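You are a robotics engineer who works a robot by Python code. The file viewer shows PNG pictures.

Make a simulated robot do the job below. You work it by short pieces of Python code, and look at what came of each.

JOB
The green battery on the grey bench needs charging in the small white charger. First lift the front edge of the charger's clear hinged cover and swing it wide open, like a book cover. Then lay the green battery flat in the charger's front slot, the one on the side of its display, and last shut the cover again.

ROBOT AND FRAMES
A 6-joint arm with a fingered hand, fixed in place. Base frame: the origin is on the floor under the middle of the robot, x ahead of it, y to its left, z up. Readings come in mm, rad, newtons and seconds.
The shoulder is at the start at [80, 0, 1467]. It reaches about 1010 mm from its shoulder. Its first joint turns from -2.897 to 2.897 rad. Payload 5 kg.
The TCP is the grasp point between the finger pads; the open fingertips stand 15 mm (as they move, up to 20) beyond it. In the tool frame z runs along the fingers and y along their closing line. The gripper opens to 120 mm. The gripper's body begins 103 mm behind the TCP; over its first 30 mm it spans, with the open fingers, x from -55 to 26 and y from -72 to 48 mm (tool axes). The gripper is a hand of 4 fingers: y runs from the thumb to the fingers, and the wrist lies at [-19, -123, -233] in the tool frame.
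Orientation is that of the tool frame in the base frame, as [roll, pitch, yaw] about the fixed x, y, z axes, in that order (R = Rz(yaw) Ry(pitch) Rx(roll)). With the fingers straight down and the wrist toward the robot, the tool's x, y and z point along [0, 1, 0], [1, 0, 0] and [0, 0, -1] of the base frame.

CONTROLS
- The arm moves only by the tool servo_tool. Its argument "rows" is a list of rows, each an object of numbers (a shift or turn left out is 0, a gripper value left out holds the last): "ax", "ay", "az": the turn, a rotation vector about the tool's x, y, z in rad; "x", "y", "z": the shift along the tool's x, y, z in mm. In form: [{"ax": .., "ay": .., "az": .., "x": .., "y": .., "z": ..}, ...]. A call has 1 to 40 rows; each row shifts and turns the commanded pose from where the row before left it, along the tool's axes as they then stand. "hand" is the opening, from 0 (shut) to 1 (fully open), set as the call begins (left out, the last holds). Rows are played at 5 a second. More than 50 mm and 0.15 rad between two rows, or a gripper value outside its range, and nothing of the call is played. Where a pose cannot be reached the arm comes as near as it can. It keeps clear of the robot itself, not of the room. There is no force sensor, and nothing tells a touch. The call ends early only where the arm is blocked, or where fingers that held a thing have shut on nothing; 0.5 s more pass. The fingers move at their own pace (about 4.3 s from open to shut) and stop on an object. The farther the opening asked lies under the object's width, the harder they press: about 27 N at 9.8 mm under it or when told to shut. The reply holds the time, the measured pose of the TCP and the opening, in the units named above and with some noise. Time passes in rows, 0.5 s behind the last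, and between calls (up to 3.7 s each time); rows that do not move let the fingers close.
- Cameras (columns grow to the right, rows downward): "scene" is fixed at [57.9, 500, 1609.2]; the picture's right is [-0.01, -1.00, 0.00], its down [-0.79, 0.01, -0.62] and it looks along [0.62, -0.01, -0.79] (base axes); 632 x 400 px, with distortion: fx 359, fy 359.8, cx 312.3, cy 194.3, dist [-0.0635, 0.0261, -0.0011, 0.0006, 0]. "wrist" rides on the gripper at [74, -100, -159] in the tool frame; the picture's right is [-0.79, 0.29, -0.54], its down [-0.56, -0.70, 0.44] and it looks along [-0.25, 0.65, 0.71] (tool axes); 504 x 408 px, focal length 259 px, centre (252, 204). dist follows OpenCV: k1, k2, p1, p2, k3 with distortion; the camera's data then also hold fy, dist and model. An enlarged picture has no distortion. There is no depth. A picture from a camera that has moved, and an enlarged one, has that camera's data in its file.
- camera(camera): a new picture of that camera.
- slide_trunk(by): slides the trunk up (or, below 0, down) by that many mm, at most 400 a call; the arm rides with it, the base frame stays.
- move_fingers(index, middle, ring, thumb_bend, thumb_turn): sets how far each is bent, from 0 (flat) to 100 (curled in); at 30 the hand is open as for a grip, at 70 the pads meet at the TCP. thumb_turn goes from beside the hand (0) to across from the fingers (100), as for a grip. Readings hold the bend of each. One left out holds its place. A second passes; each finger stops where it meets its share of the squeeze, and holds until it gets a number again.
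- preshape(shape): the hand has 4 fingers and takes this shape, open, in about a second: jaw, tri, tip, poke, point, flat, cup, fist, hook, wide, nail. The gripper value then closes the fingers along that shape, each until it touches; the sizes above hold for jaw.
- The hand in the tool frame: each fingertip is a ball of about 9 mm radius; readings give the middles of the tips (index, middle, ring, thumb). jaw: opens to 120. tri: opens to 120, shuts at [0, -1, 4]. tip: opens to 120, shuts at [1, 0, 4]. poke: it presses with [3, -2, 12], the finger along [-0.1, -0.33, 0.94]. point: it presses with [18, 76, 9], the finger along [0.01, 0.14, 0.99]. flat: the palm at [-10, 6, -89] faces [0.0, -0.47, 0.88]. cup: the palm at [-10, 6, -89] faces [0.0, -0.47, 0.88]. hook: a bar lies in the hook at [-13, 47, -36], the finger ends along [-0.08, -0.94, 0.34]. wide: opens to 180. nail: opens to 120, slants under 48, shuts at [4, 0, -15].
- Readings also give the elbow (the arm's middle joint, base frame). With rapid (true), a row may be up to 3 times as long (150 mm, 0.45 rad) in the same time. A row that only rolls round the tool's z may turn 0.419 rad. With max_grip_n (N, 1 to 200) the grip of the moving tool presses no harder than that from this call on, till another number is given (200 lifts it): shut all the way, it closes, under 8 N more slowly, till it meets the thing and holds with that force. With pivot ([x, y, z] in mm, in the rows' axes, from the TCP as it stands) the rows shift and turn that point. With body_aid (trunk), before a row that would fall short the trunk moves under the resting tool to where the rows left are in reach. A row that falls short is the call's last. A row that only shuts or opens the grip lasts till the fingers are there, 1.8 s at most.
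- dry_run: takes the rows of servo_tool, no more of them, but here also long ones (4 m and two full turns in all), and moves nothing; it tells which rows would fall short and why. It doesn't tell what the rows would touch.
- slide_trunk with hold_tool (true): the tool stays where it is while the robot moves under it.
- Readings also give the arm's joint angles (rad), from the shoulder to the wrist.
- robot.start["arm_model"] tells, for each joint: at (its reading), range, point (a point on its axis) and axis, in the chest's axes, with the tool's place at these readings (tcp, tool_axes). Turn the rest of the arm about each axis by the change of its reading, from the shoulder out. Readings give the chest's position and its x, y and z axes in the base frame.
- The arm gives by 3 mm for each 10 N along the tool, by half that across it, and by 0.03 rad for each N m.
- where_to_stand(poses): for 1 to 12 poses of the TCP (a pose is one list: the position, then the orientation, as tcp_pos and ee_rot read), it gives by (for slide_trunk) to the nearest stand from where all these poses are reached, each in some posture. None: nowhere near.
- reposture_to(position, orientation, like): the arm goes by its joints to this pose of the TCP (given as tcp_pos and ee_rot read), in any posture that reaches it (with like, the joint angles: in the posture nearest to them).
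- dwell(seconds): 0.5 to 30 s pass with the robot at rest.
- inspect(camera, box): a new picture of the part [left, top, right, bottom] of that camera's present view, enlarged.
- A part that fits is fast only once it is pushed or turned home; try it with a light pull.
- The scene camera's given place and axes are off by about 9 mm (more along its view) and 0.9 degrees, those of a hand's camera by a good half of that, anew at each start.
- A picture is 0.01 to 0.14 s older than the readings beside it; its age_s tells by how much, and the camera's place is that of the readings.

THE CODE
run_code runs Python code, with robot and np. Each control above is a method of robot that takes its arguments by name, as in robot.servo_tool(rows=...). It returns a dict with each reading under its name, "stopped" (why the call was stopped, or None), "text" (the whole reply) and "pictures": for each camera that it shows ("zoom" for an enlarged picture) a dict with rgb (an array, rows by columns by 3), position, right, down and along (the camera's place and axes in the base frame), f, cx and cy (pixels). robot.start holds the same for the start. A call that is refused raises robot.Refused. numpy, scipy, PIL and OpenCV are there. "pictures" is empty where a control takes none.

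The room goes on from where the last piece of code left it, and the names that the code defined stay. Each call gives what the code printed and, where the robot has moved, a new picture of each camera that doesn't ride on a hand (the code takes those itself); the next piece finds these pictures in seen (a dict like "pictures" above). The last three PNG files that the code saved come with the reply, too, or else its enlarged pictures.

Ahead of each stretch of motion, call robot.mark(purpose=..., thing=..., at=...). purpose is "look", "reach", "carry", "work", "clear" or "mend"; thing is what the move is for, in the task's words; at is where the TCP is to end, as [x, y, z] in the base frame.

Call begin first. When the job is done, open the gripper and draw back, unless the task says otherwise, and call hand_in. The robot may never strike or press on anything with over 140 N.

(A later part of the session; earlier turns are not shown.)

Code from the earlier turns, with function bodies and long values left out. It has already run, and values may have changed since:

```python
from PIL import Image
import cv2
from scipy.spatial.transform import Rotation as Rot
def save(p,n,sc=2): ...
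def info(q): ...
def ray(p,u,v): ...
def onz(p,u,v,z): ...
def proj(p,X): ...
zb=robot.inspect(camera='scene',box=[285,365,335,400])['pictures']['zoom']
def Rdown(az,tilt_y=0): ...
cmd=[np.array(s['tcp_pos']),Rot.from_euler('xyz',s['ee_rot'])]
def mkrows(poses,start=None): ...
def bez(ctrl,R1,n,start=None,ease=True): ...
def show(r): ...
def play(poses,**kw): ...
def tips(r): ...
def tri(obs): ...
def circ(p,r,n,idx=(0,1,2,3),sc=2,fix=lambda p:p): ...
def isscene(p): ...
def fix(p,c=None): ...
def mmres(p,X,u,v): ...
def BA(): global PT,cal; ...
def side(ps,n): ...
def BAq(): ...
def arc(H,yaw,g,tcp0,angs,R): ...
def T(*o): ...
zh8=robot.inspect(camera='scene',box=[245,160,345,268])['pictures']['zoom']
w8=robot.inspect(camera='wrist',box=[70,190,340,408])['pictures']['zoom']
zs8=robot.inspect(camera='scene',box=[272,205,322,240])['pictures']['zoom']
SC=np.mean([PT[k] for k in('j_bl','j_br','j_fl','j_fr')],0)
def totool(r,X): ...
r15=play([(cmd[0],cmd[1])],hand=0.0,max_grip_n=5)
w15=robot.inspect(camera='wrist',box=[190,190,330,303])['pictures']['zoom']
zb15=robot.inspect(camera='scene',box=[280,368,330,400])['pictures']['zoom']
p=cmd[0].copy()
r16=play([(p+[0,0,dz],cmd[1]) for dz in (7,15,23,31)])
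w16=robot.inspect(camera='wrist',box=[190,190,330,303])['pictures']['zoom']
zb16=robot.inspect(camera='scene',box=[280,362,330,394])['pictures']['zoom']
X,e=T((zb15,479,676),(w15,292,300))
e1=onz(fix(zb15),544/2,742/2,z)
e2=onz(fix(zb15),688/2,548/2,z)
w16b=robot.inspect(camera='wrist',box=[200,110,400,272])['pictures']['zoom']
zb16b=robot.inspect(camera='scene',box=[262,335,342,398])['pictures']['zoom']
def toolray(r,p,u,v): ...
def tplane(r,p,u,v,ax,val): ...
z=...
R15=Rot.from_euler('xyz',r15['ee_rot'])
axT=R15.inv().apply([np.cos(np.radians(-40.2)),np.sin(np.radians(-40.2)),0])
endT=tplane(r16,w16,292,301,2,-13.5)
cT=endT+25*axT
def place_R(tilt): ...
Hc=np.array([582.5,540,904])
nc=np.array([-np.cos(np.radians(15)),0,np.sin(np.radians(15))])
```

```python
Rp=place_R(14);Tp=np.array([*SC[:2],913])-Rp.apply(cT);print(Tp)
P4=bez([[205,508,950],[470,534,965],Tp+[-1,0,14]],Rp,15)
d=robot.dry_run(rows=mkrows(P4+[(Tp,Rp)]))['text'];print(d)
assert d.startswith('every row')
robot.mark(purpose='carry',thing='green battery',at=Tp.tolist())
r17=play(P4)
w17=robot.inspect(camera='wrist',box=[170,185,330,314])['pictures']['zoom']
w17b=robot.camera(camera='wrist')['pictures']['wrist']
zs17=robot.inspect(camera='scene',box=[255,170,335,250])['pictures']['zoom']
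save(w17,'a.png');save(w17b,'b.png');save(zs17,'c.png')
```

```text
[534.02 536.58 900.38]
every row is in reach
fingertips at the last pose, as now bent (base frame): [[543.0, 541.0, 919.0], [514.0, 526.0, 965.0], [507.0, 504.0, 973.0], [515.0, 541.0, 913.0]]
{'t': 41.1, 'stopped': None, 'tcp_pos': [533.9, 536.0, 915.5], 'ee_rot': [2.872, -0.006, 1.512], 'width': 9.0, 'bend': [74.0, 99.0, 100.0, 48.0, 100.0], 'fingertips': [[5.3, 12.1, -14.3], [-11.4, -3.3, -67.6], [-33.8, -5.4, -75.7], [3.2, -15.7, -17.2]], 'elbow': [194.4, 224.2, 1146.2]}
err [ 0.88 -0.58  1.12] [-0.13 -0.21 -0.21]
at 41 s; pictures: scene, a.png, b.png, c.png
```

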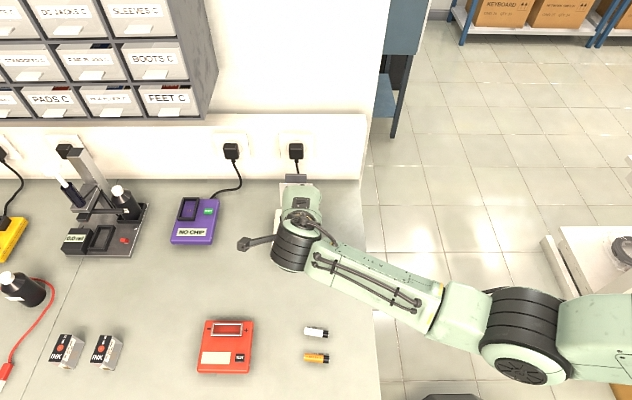

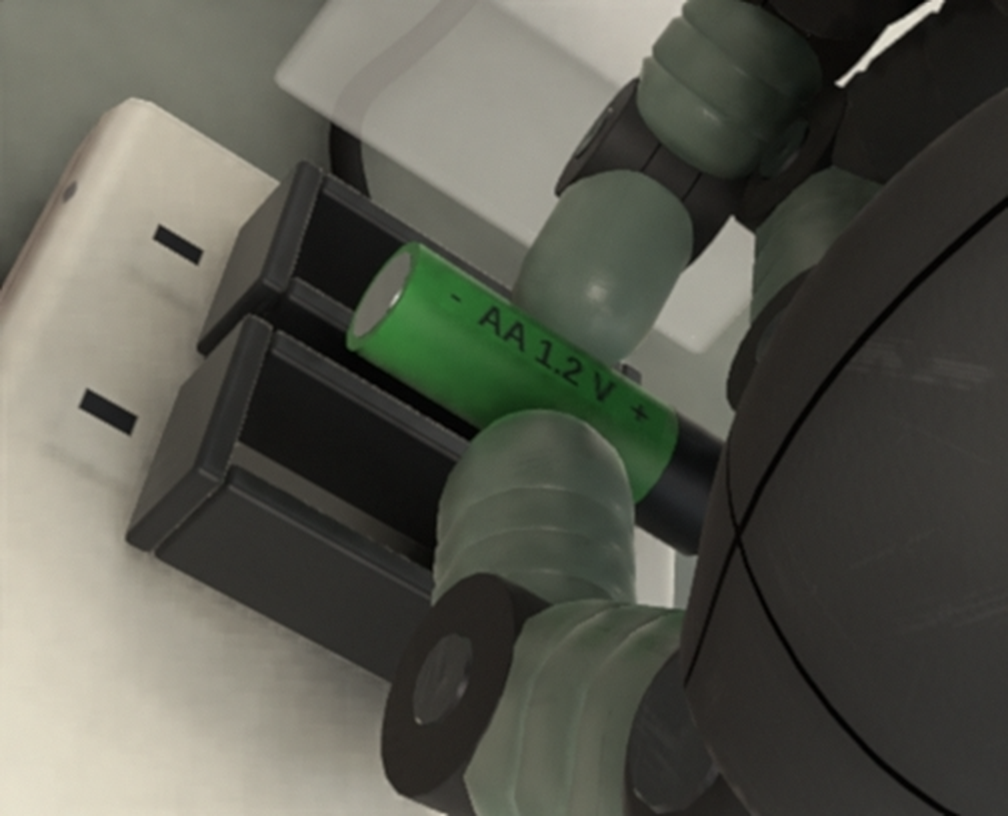

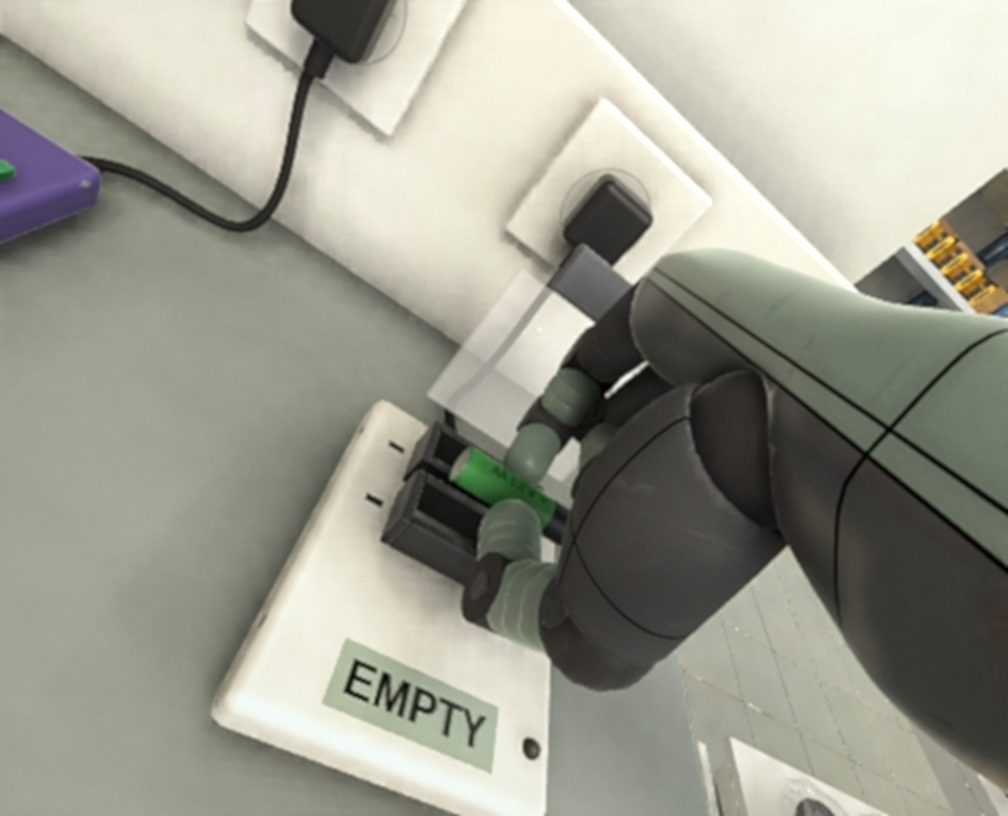

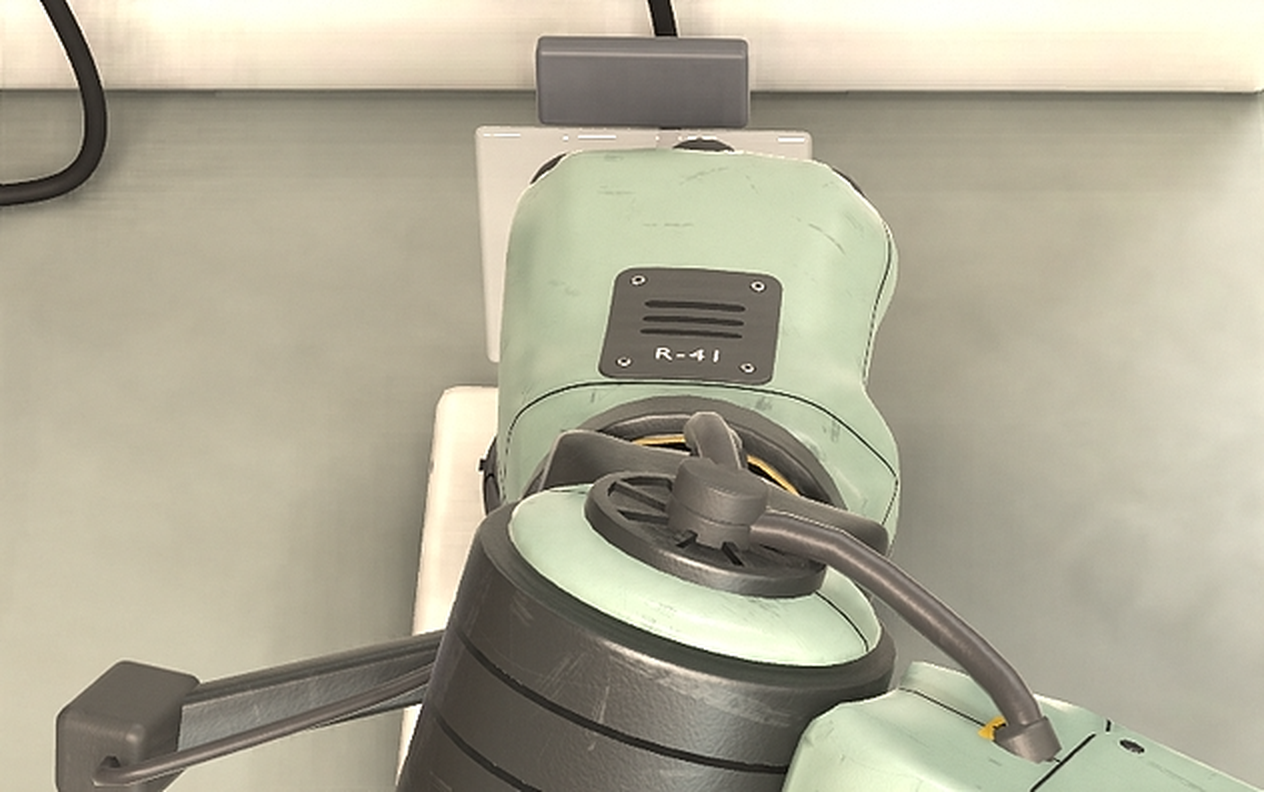

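```python
zt_=PT['p1c'][2]
M=dict(m1=onz(fix(zs8),249/2,516.5/2,zt_),m2=onz(fix(zs8),271.5/2,272/2,zt_),j_bl=PT['j_bl'],j_fl=PT['j_fl'],
 led=onz(fix(zh8),772/2,664.5/2,zt_-.6),dbl=onz(fix(zh8),536/2,638/2,zt_),dbr=onz(fix(zh8),725/2,642/2,zt_),dfl=onz(fix(zh8),532/2,692/2,zt_),dfr=onz(fix(zh8),723/2,696/2,zt_))
O=dict(m1=(w17,108.5,412),m2=(w17,178,245),j_bl=(w17,267,352),j_fl=(w17,233,463),led=(w17b,531,748),dbl=(w17b,345,639),dbr=(w17b,498,706),dfl=(w17b,322,702),dfr=(w17b,493,773))
for k in M:
    p,u,v=O[k];print(k,M[k],proj(fix(p),M[k])*2,(u,v),onz(fix(p),u/2,v/2,M[k][2])-M[k])
for z in(-12.5,-13.5,-15):print('end',tplane(r17,w17,382,298,2,z),tplane(r17,w17,457,298,2,z-7.3),tplane(r17,w17,640,413,2,z-7.3))
R17=Rot.from_euler('xyz',r17['ee_rot']);print('end',r17['tcp_pos']+R17.apply(endT),'centre',r17['tcp_pos']+R17.apply(cT),R17.apply(axT),SC)
w17d=robot.inspect(camera='wrist',box=[150,295,285,404])['pictures']['zoom']
w17e=robot.inspect(camera='wrist',box=[215,212,299,280])['pictures']['zoom']
save(w17d,'a.png');save(w17e,'b.png')
```

```text
m1 [533.24 577.67 884.77] [109.56 421.8 ] (108.5, 412) [1.26 0.59 0.  ]
m2 [565.13 577.1  884.77] [180.51 253.47] (178, 245) [1.19 0.78 0.  ]
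j_bl [539.08 565.64 902.21] [274.8  359.36] (267, 352) [0.42 1.25 0.  ]
j_fl [520.35 566.09 902.24] [236.41 474.79] (233, 463) [1.26 0.81 0.  ]
led [470.57 495.55 884.17] [531.23 754.77] (531, 748) [1.97 0.24 0.  ]
dbl [479.53 570.43 884.77] [344.29 643.  ] (345, 639) [1.2  0.23 0.  ]
dbr [478.29 510.45 884.77] [499.33 714.66] (498, 706) [2.5  0.89 0.  ]
dfl [460.17 570.59 884.77] [320.22 708.96] (322, 702) [1.78 0.2  0.  ]
dfr [458.98 510.86 884.77] [491.97 780.28] (493, 773) [ 1.99 -0.12  0.  ]
end [ 28.51  -1.84 -12.5 ] [ 22.97  -1.39 -19.8 ] [ -2.52  -0.57 -19.8 ]
end [ 28.81  -2.51 -13.5 ] [ 23.33  -2.1  -20.8 ] [ -1.98  -1.29 -20.8 ]
end [ 29.26  -3.51 -15.  ] [ 23.87  -3.16 -22.3 ] [ -1.17  -2.36 -22.3 ]
end [529.63 563.56 928.04] centre [529.17 538.56 928.1 ] [-0.02 -1.    0.  ] [529.33 539.1  902.23]
at 41 s; pictures: a.png, b.png
```

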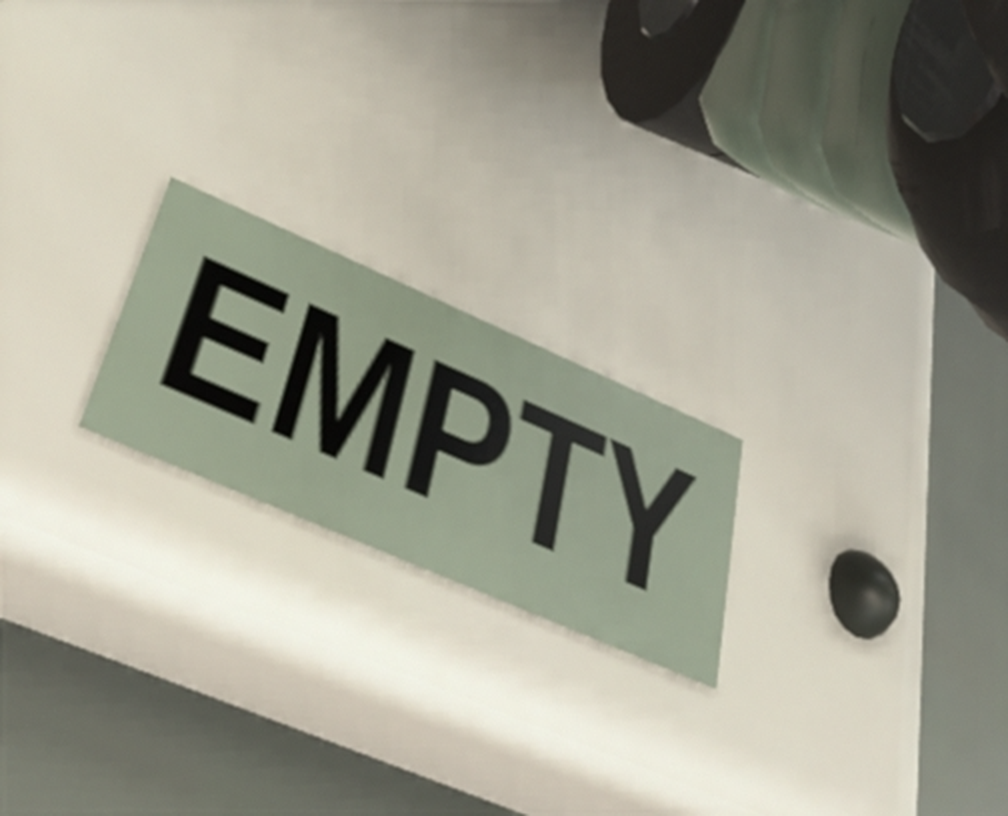

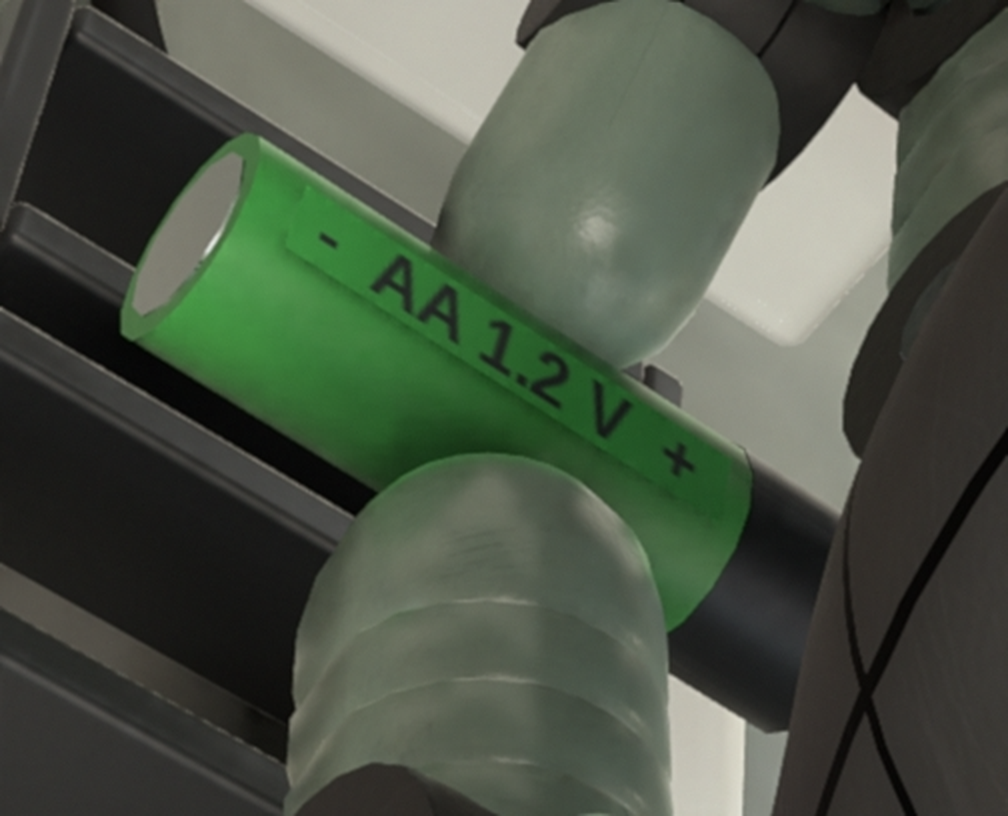

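```python
r18=play(bez([cmd[0]+[0.6,0,-15]],Rp,4))
w18=robot.inspect(camera='wrist',box=[185,185,305,282])['pictures']['zoom']
im=cv2.resize(w18['rgb'],None,fx=2,fy=2,interpolation=cv2.INTER_CUBIC)
im=(255*(im/255.)**0.7).astype(np.uint8)
Image.fromarray(im).save('a.png')
for k in ('m1','m2','j_bl','j_fl'):print(k,proj(fix(w18),M[k])*2)
print(tips(r18))
```

```text
{'t': 42.4, 'stopped': None, 'tcp_pos': [534.0, 535.4, 899.9], 'ee_rot': [2.871, -0.006, 1.515], 'width': 9.0, 'bend': [74.0, 99.0, 100.0, 48.0, 100.0], 'fingertips': [[5.3, 12.1, -14.3], [-11.4, -3.3, -67.6], [-33.8, -5.4, -75.7], [3.2, -15.7, -17.2]], 'elbow': [198.0, 225.8, 1149.5]}
err [ 0.38 -1.18  0.52] [-0.13 -0.27 -0.04]
m1 [ 95.   453.52]
m2 [183.47 234.81]
j_bl [323.5  366.75]
j_fl [277.65 516.99]
[[542.11 540.15 916.95]
 [512.13 524.82 964.09]
 [506.69 502.64 971.2 ]
 [514.48 539.62 912.3 ]]
at 42 s; pictures: scene, a.png
```

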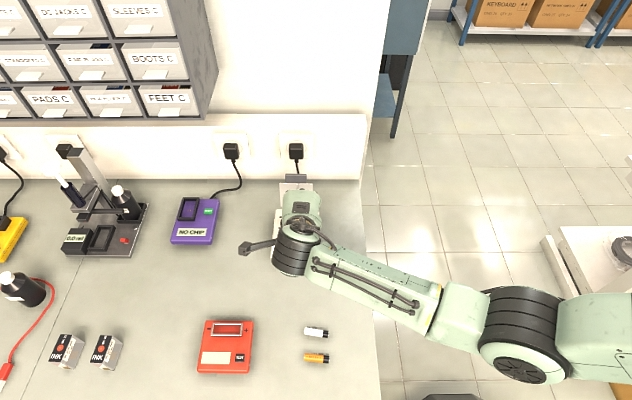

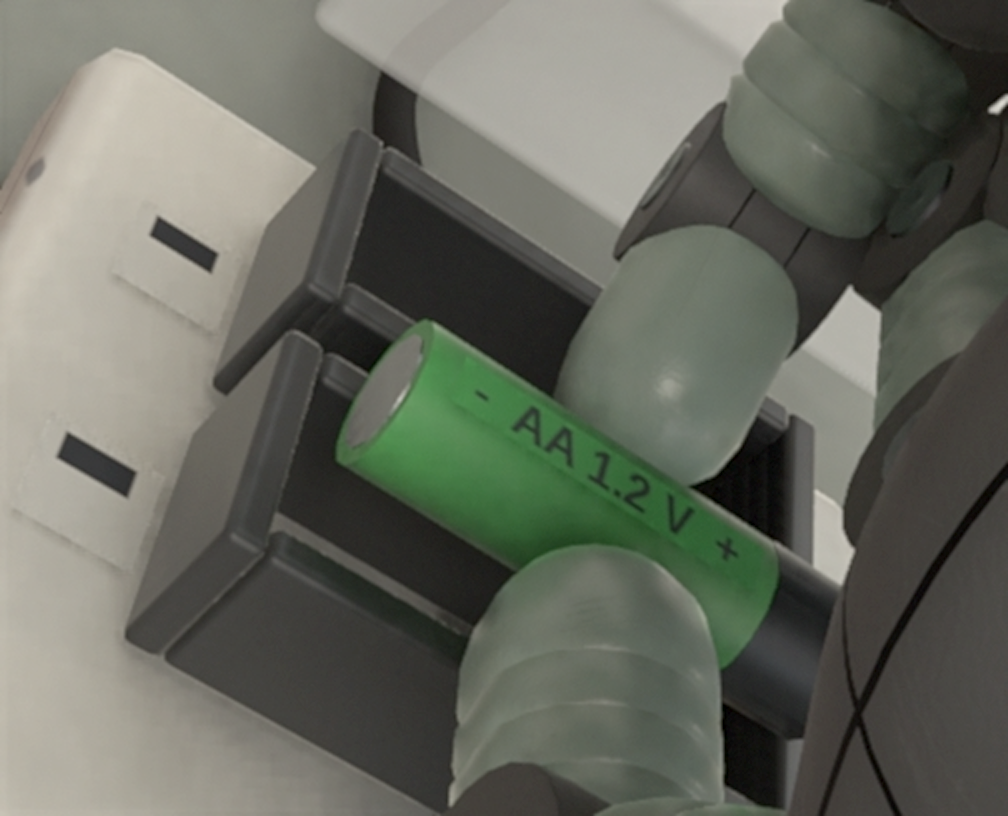

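```python
w18d=robot.inspect(camera='wrist',box=[150,295,300,408])['pictures']['zoom'];save(w18d,'a.png')
M['k_bl']=onz(fix(zs8),374/2,112/2,902.2);M['k_br']=onz(fix(zs8),870/2,120/2,902.2);M['j_blo']=onz(fix(zs8),353/2,353/2,902.2);M['j_flo']=onz(fix(zs8),335/2,552/2,901.7);M['j_flb']=onz(fix(zs8),344/2,644/2,884.3)
O=dict(m1=(w18,97,464),m2=(w18,184,244),j_fl=(w18,273,529),k_bl=(w18,385,144),k_br=(w18,788,410),j_blo=(w18,324,350),j_flo=(w18,265,552),j_flb=(w18,161,657))
R18=Rot.from_euler('xyz',r18['ee_rot'])
for dz in(-2,-1,0,1):
    print(dz,{k:(onz(fix(p),u/2,v/2,M[k][2]+dz)-M[k])[:2].round(1).tolist() for k,(p,u,v) in O.items()})
for z in(-12.5,-13.5,-15):
    e=tplane(r18,w18,386,392,2,z);print(z,e,r18['tcp_pos']+R18.apply(e))
print((PT['j_bl']+PT['j_fl'])/2)
```

```text
-2 {'m1': [0.9, -1.0], 'm2': [1.2, -0.9], 'j_fl': [0.5, -0.7], 'k_bl': [1.6, -0.6], 'k_br': [1.0, -0.8], 'j_blo': [0.9, -0.8], 'j_flo': [1.0, -1.3], 'j_flb': [1.2, -1.5]}
-1 {'m1': [-0.0, -0.8], 'm2': [-0.0, -0.7], 'j_fl': [-0.5, -0.3], 'k_bl': [0.2, -0.2], 'k_br': [-0.4, -0.0], 'j_blo': [-0.3, -0.4], 'j_flo': [0.0, -0.9], 'j_flb': [0.3, -1.1]}
0 {'m1': [-1.0, -0.5], 'm2': [-1.2, -0.4], 'j_fl': [-1.4, 0.1], 'k_bl': [-1.2, 0.2], 'k_br': [-1.8, 0.8], 'j_blo': [-1.4, 0.0], 'j_flo': [-0.9, -0.5], 'j_flb': [-0.5, -0.8]}
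1 {'m1': [-1.9, -0.2], 'm2': [-2.4, -0.1], 'j_fl': [-2.4, 0.5], 'k_bl': [-2.6, 0.6], 'k_br': [-3.2, 1.6], 'j_blo': [-2.6, 0.4], 'j_flo': [-1.9, -0.1], 'j_flb': [-1.3, -0.5]}
-12.5 [ 27.71  -2.41 -12.5 ] [529.88 563.32 911.47]
-13.5 [ 28.02  -3.09 -13.5 ] [528.99 563.67 912.25]
-15 [ 28.48  -4.1  -15.  ] [527.64 564.2  913.43]
[529.71 565.86 902.22]
at 42 s; pictures: a.png
```

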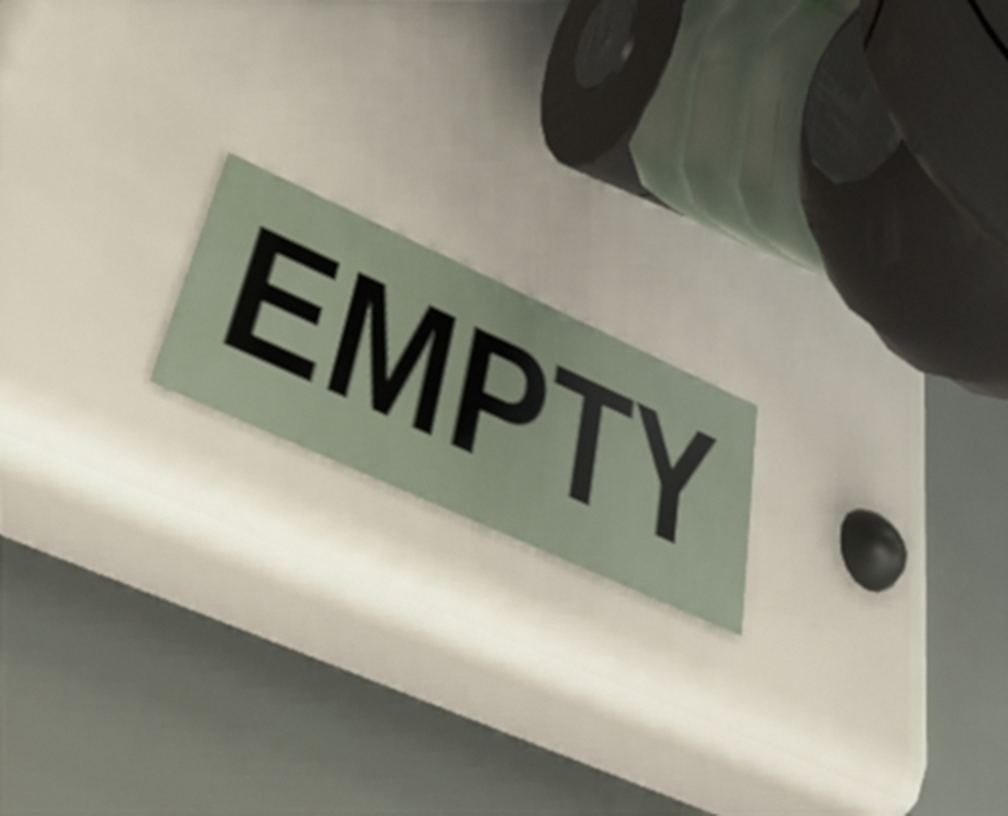

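```python
robot.mark(purpose='clear',thing='green battery',at=cmd[0].tolist())
r19=play([(cmd[0],cmd[1])],hand=0.18,max_grip_n=8)
w19=robot.inspect(camera='wrist',box=[185,185,305,282])['pictures']['zoom']
w19b=robot.camera(camera='wrist')['pictures']['wrist']
save(w19,'a.png');save(w19b,'b.png')
```

```text
{'t': 43.9, 'stopped': None, 'tcp_pos': [534.1, 535.6, 899.7], 'ee_rot': [2.871, -0.006, 1.515], 'width': 21.8, 'bend': [72.0, 94.0, 95.0, 48.0, 100.0], 'fingertips': [[4.0, 20.0, -13.7], [-11.2, -4.2, -56.9], [-33.0, -7.9, -66.2], [2.8, -21.4, -17.0]], 'elbow': [198.0, 225.8, 1149.5]}
err [ 0.48 -0.98  0.32] [-0.13 -0.27 -0.04]
at 44 s; pictures: scene, a.png, b.png
```

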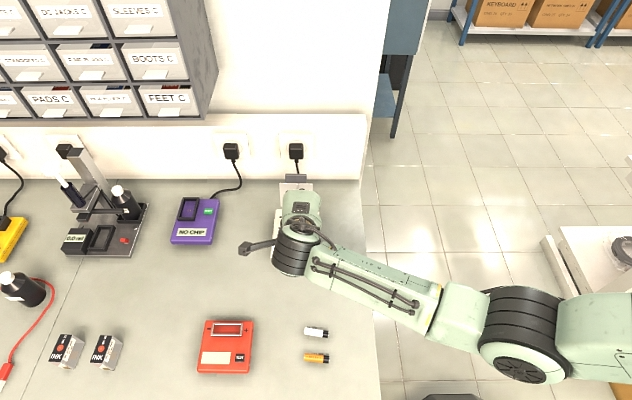

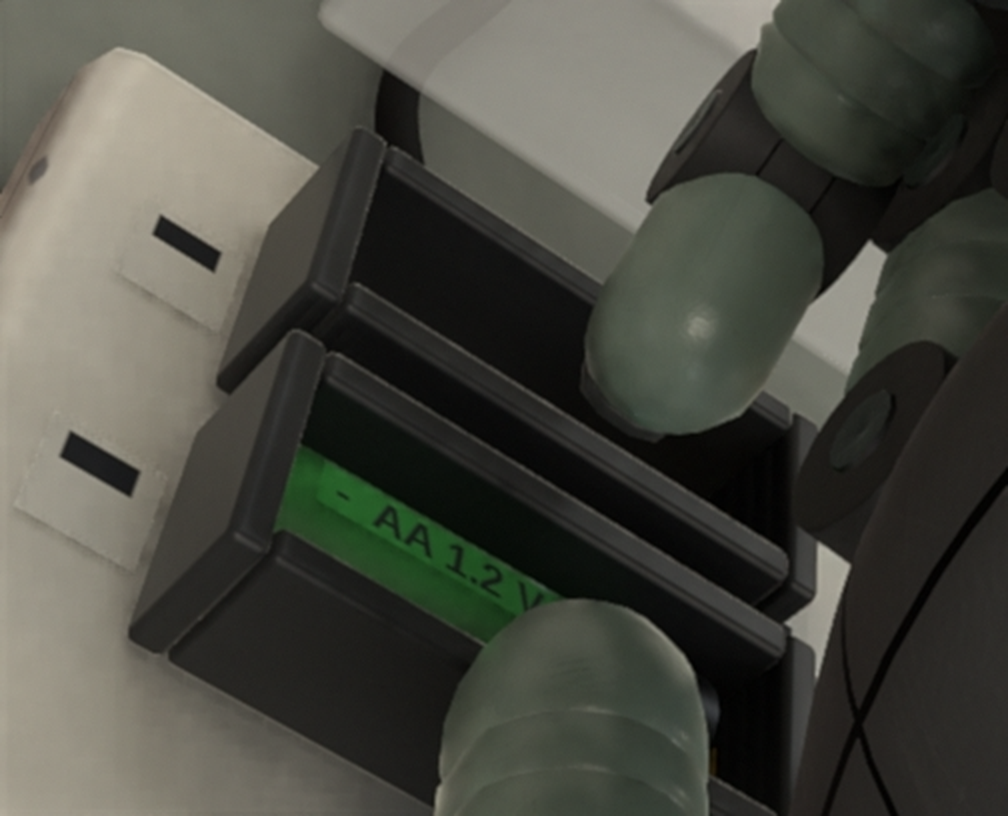

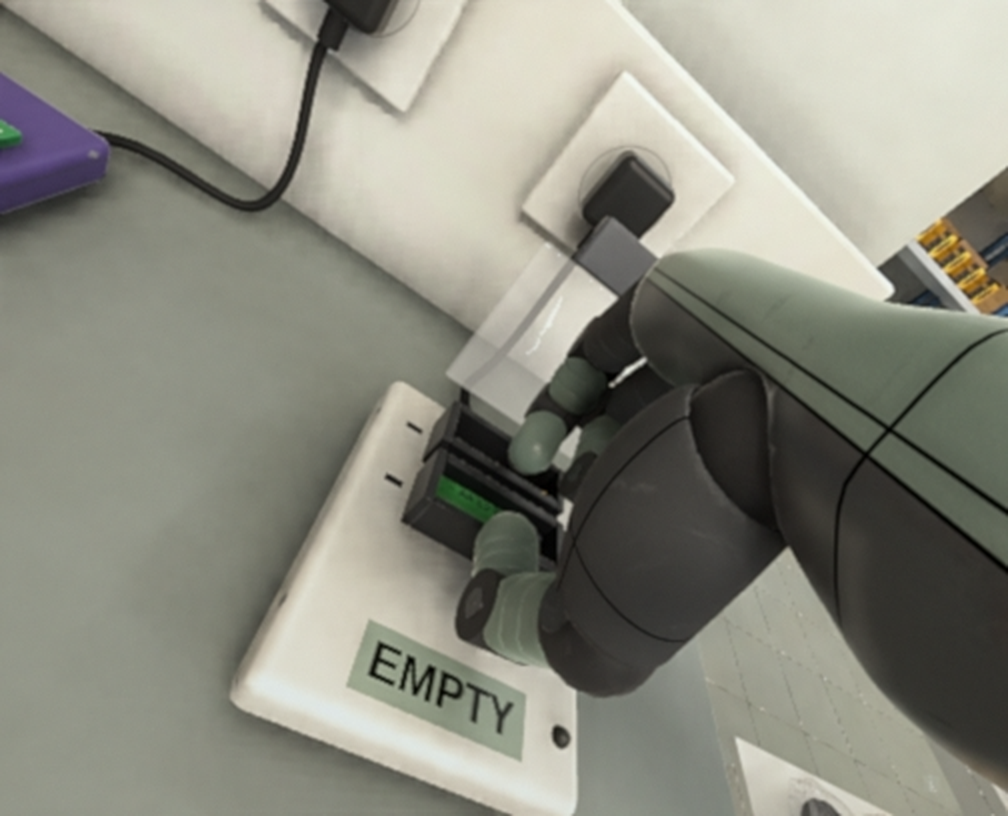

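```python
cfl=T((zh8,517,168),(w8,620,171),(w19b,546,243));cfr=T((zh8,765,171),(w8,499,463));cbr=T((zh8,763,344),(w8,334,464));cbl=T((zh8,528,340),(w19,321,22))
print(cfl,cfr,cbl,cbr)
Gt=np.array([607.5,541.3,985.2])
Rc=Rdown(89.2)
Pa=bez([[520,536,955],[545,538,1026]],Rdown(35),8)
Pb=bez([[590,540,1040],Gt+[0,0,30]],Rc,11,start=Pa[-1])
d=robot.dry_run(rows=mkrows(Pa+Pb))['text'];print(d);assert d.startswith('every row')
robot.mark(purpose='reach',thing="front edge of the charger's cover",at=Gt.tolist())
r=play(Pa)
r=robot.preshape(shape='tip')
r20=play(Pb,hand=0.53)
print(tips(r20))
zh20=robot.inspect(camera='scene',box=[245,160,345,268])['pictures']['zoom']
zs20=robot.inspect(camera='scene',box=[272,205,322,240])['pictures']['zoom']
w20=robot.inspect(camera='wrist',box=[70,190,340,408])['pictures']['zoom']
save(zh20,'a.png');save(zs20,'b.png');save(w20,'c.png')
```

```text
(array([600.84, 576.93, 970.49]), [1.4, 0.5, 1.1]) (array([600.03, 498.21, 972.05]), [0.0, 0.0]) (array([582.62, 577.24, 904.11]), [0.5, 0.5]) (array([582.14, 498.78, 903.53]), [0.1, 0.1])
every row is in reach
fingertips at the last pose, as now bent (base frame): [[605.0, 562.0, 1030.0], [619.0, 537.0, 1073.0], [641.0, 533.0, 1082.0], [605.0, 521.0, 1033.0]]
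{'t': 46.1, 'stopped': None, 'tcp_pos': [543.9, 537.6, 1028.7], 'ee_rot': [3.138, 0.003, 2.183], 'width': 21.8, 'bend': [72.0, 93.0, 95.0, 48.0, 100.0], 'fingertips': [[4.0, 20.0, -13.7], [-11.1, -3.8, -55.3], [-33.0, -7.9, -66.2], [2.8, -21.4, -17.0]], 'elbow': [246.7, 202.4, 1155.0]}
err [-1.1 -0.4  2.7] [-0.02 -0.27  0.08]
{'t': 49.9, 'stopped': None, 'tcp_pos': [609.3, 541.5, 1016.1], 'ee_rot': [3.14, 0.004, 3.127], 'width': 64.0, 'bend': [48.0, 93.0, 95.0, 48.0, 100.0], 'fingertips': [[-0.3, 40.5, 5.1], [-11.1, -3.8, -55.3], [-33.0, -7.9, -66.2], [-0.4, -41.8, 3.7]], 'elbow': [352.7, 208.6, 1247.2]}
err [1.8 0.2 0.9] [ 0.09 -0.23 -0.04]
[[ 610.21  582.   1011.07]
 [ 620.12  537.45 1071.44]
 [ 641.91  533.02 1082.42]
 [ 609.11  499.7  1012.34]]
at 50 s; pictures: scene, a.png, b.png, c.png
```

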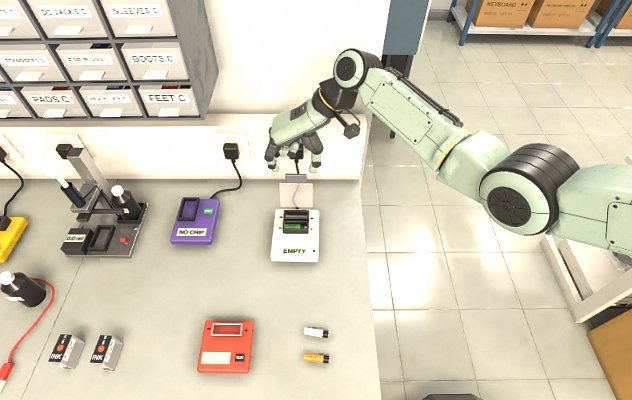

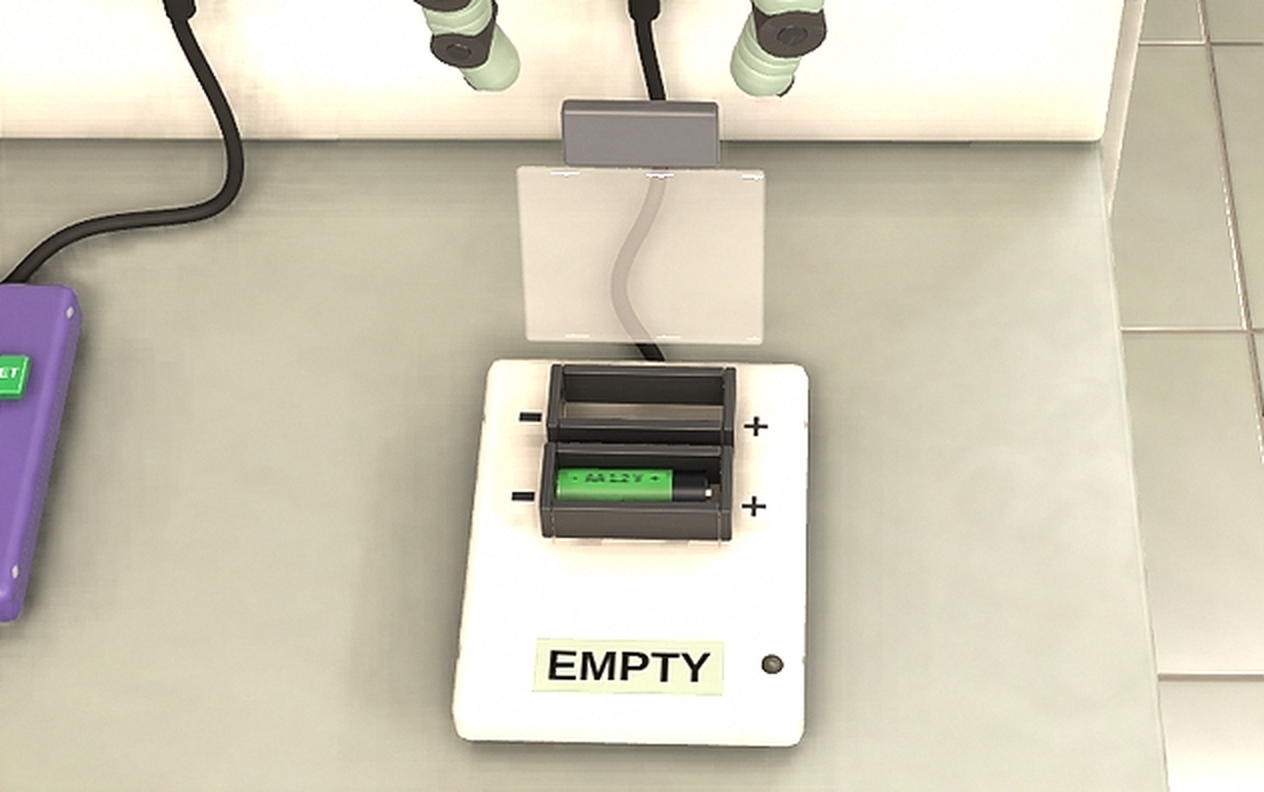

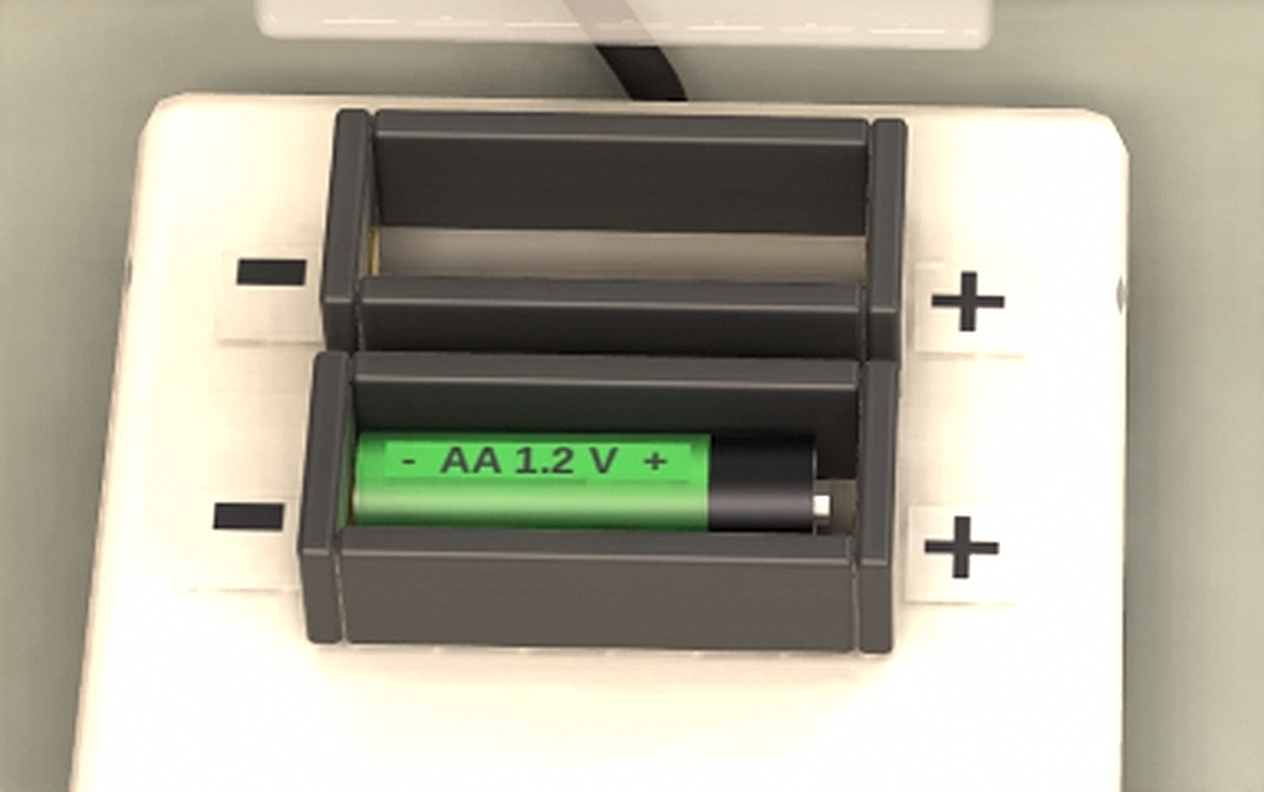

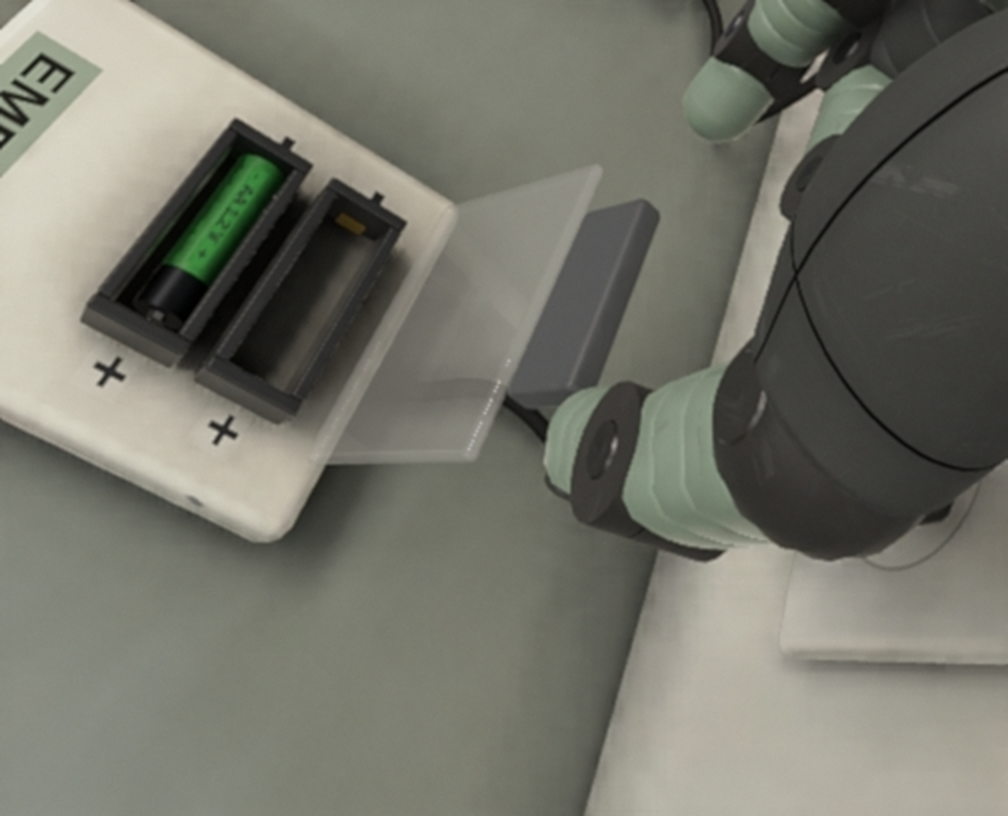

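```python
a=T((zh20,562,110),(w20,640,200));b=T((zh20,565,100),(w20,659,213));c=T((zh20,719,112),(w20,570,388));print(a,b,c)
mid=(a[0]+b[0])/2; g=np.array([mid[0]-0.3-7.5*0.26,(a[0][1]+c[0][1])/2,mid[2]-7.5*0.966]);print(g)
assert abs(g[0]-607)<3 and abs(g[2]-983)<3.5 and abs(g[1]-538)<2.5
tg=np.array([g[0]-1.0,g[1]+2.5,max(g[2],982.5)+4.4-1.3]);print(tg)
r=play(bez([tg],Rc,4),hand=0.49)
r21=play([(cmd[0],cmd[1])],hand=0.36,max_grip_n=8)
print(tips(r21))
zh21=robot.inspect(camera='scene',box=[245,160,345,268])['pictures']['zoom']
w21=robot.inspect(camera='wrist',box=[170,180,340,318])['pictures']['zoom']
save(zh21,'a.png');save(w21,'b.png')
```

```text
(array([608.06, 561.8 , 990.39]), [1.3, 1.3]) (array([613.67, 561.52, 989.63]), [0.7, 0.7]) (array([607.02, 512.49, 992.01]), [0.4, 0.4])
[608.61 537.15 982.77]
[607.61 539.65 985.87]
{'t': 51.0, 'stopped': None, 'tcp_pos': [609.3, 540.9, 985.9], 'ee_rot': [3.141, 0.001, 3.126], 'width': 58.1, 'bend': [50.0, 93.0, 95.0, 51.0, 100.0], 'fingertips': [[-0.4, 38.2, 5.2], [-11.7, -3.6, -56.0], [-32.6, -8.3, -65.0], [0.6, -39.5, 4.2]], 'elbow': [353.3, 210.4, 1247.7]}
err [1.69 1.25 0.03] [ 0.03 -0.06 -0.09]
{'t': 52.3, 'stopped': None, 'tcp_pos': [609.4, 540.8, 986.4], 'ee_rot': [3.141, 0.003, 3.126], 'width': 45.3, 'bend': [55.0, 98.0, 99.0, 55.0, 100.0], 'fingertips': [[0.1, 30.0, 5.3], [-12.0, -4.0, -64.0], [-33.7, -7.6, -72.3], [0.2, -35.0, 3.8]], 'elbow': [353.3, 210.4, 1247.7]}
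err [1.79 1.15 0.53] [ 0.03 -0.17 -0.09]
[[ 609.78  570.8   981.12]
 [ 621.14  536.58 1050.43]
 [ 642.76  532.64 1058.8 ]
 [ 608.67  505.81  982.58]]
at 52 s; pictures: scene, a.png, b.png
```

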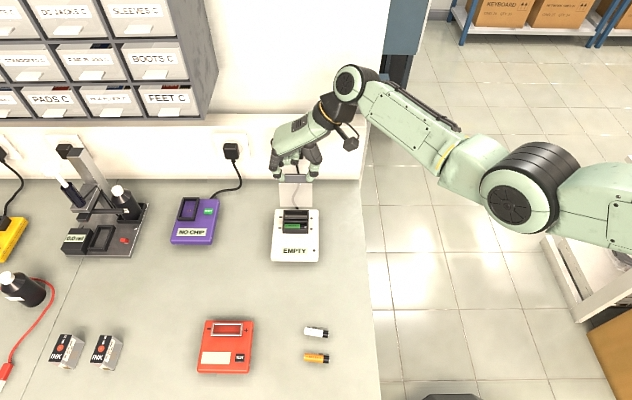

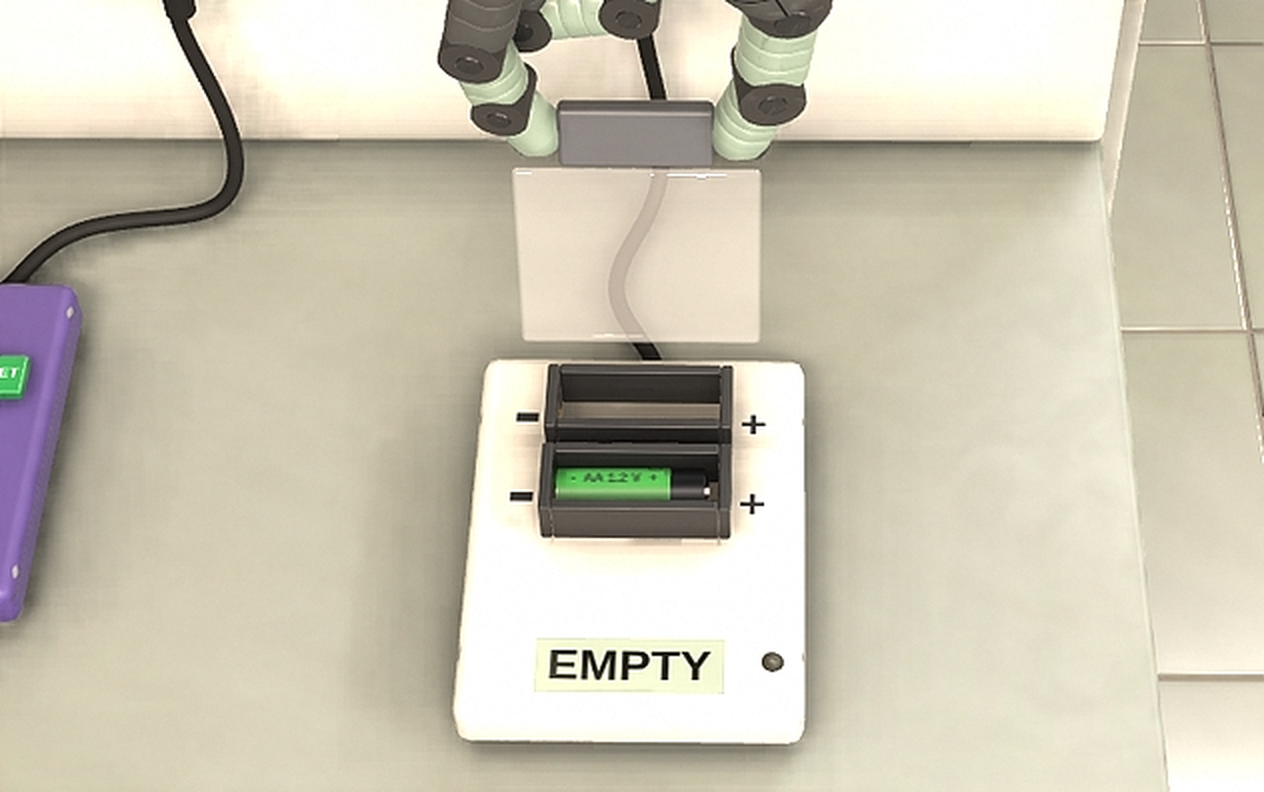

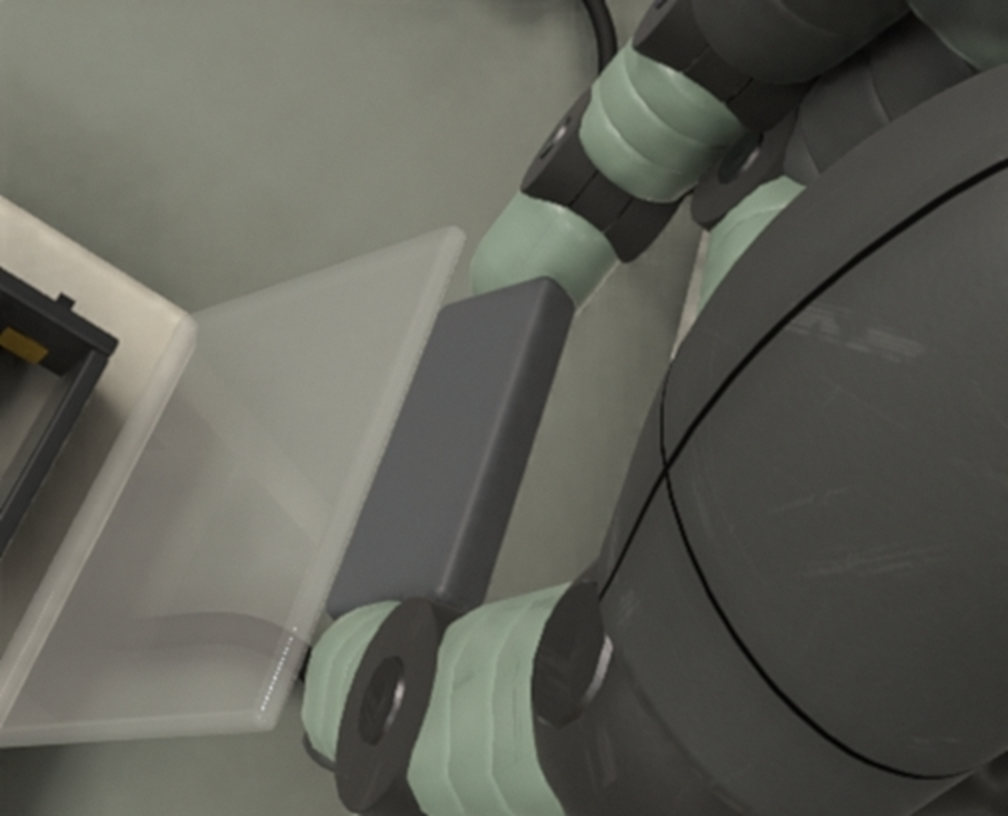

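```python
g1=tips(r21)[[0,3]].mean(0);H1=np.array([581.3,539,904.6])
angs=[2,7,14,22,31,40,49,58,67,76,84,91,97,102,105.5,107.5]
A=arc(H1,-0.3,g1,cmd[0].copy(),[-a for a in angs],cmd[1])
A=[(p+np.array([1,1,-0.8])*a/107.5,R) for (p,R),a in zip(A,angs)]
robot.mark(purpose='work',thing="charger's cover",at=A[-1][0].tolist())
r22=play(A)
print(tips(r22))
zh22=robot.inspect(camera='scene',box=[245,190,345,265])['pictures']['zoom']
w22=robot.inspect(camera='wrist',box=[170,180,340,318])['pictures']['zoom']
save(zh22,'a.png');save(w22,'b.png')
```

```text
{'t': 56.0, 'stopped': None, 'tcp_pos': [500.8, 542.5, 914.0], 'ee_rot': [3.14, 0.005, 3.127], 'width': 47.1, 'bend': [55.0, 100.0, 100.0, 54.0, 100.0], 'fingertips': [[0.6, 30.4, 2.5], [-11.8, -3.5, -66.9], [-32.8, -5.8, -74.5], [-0.1, -35.7, 1.4]], 'elbow': [271.6, 182.3, 1149.1]}
err [2.18 1.28 2.77] [ 0.09 -0.29 -0.04]
[[500.66 572.91 911.55]
 [512.21 538.73 980.95]
 [533.14 536.11 988.65]
 [500.39 506.8  912.54]]
at 56 s; pictures: scene, a.png, b.png
```

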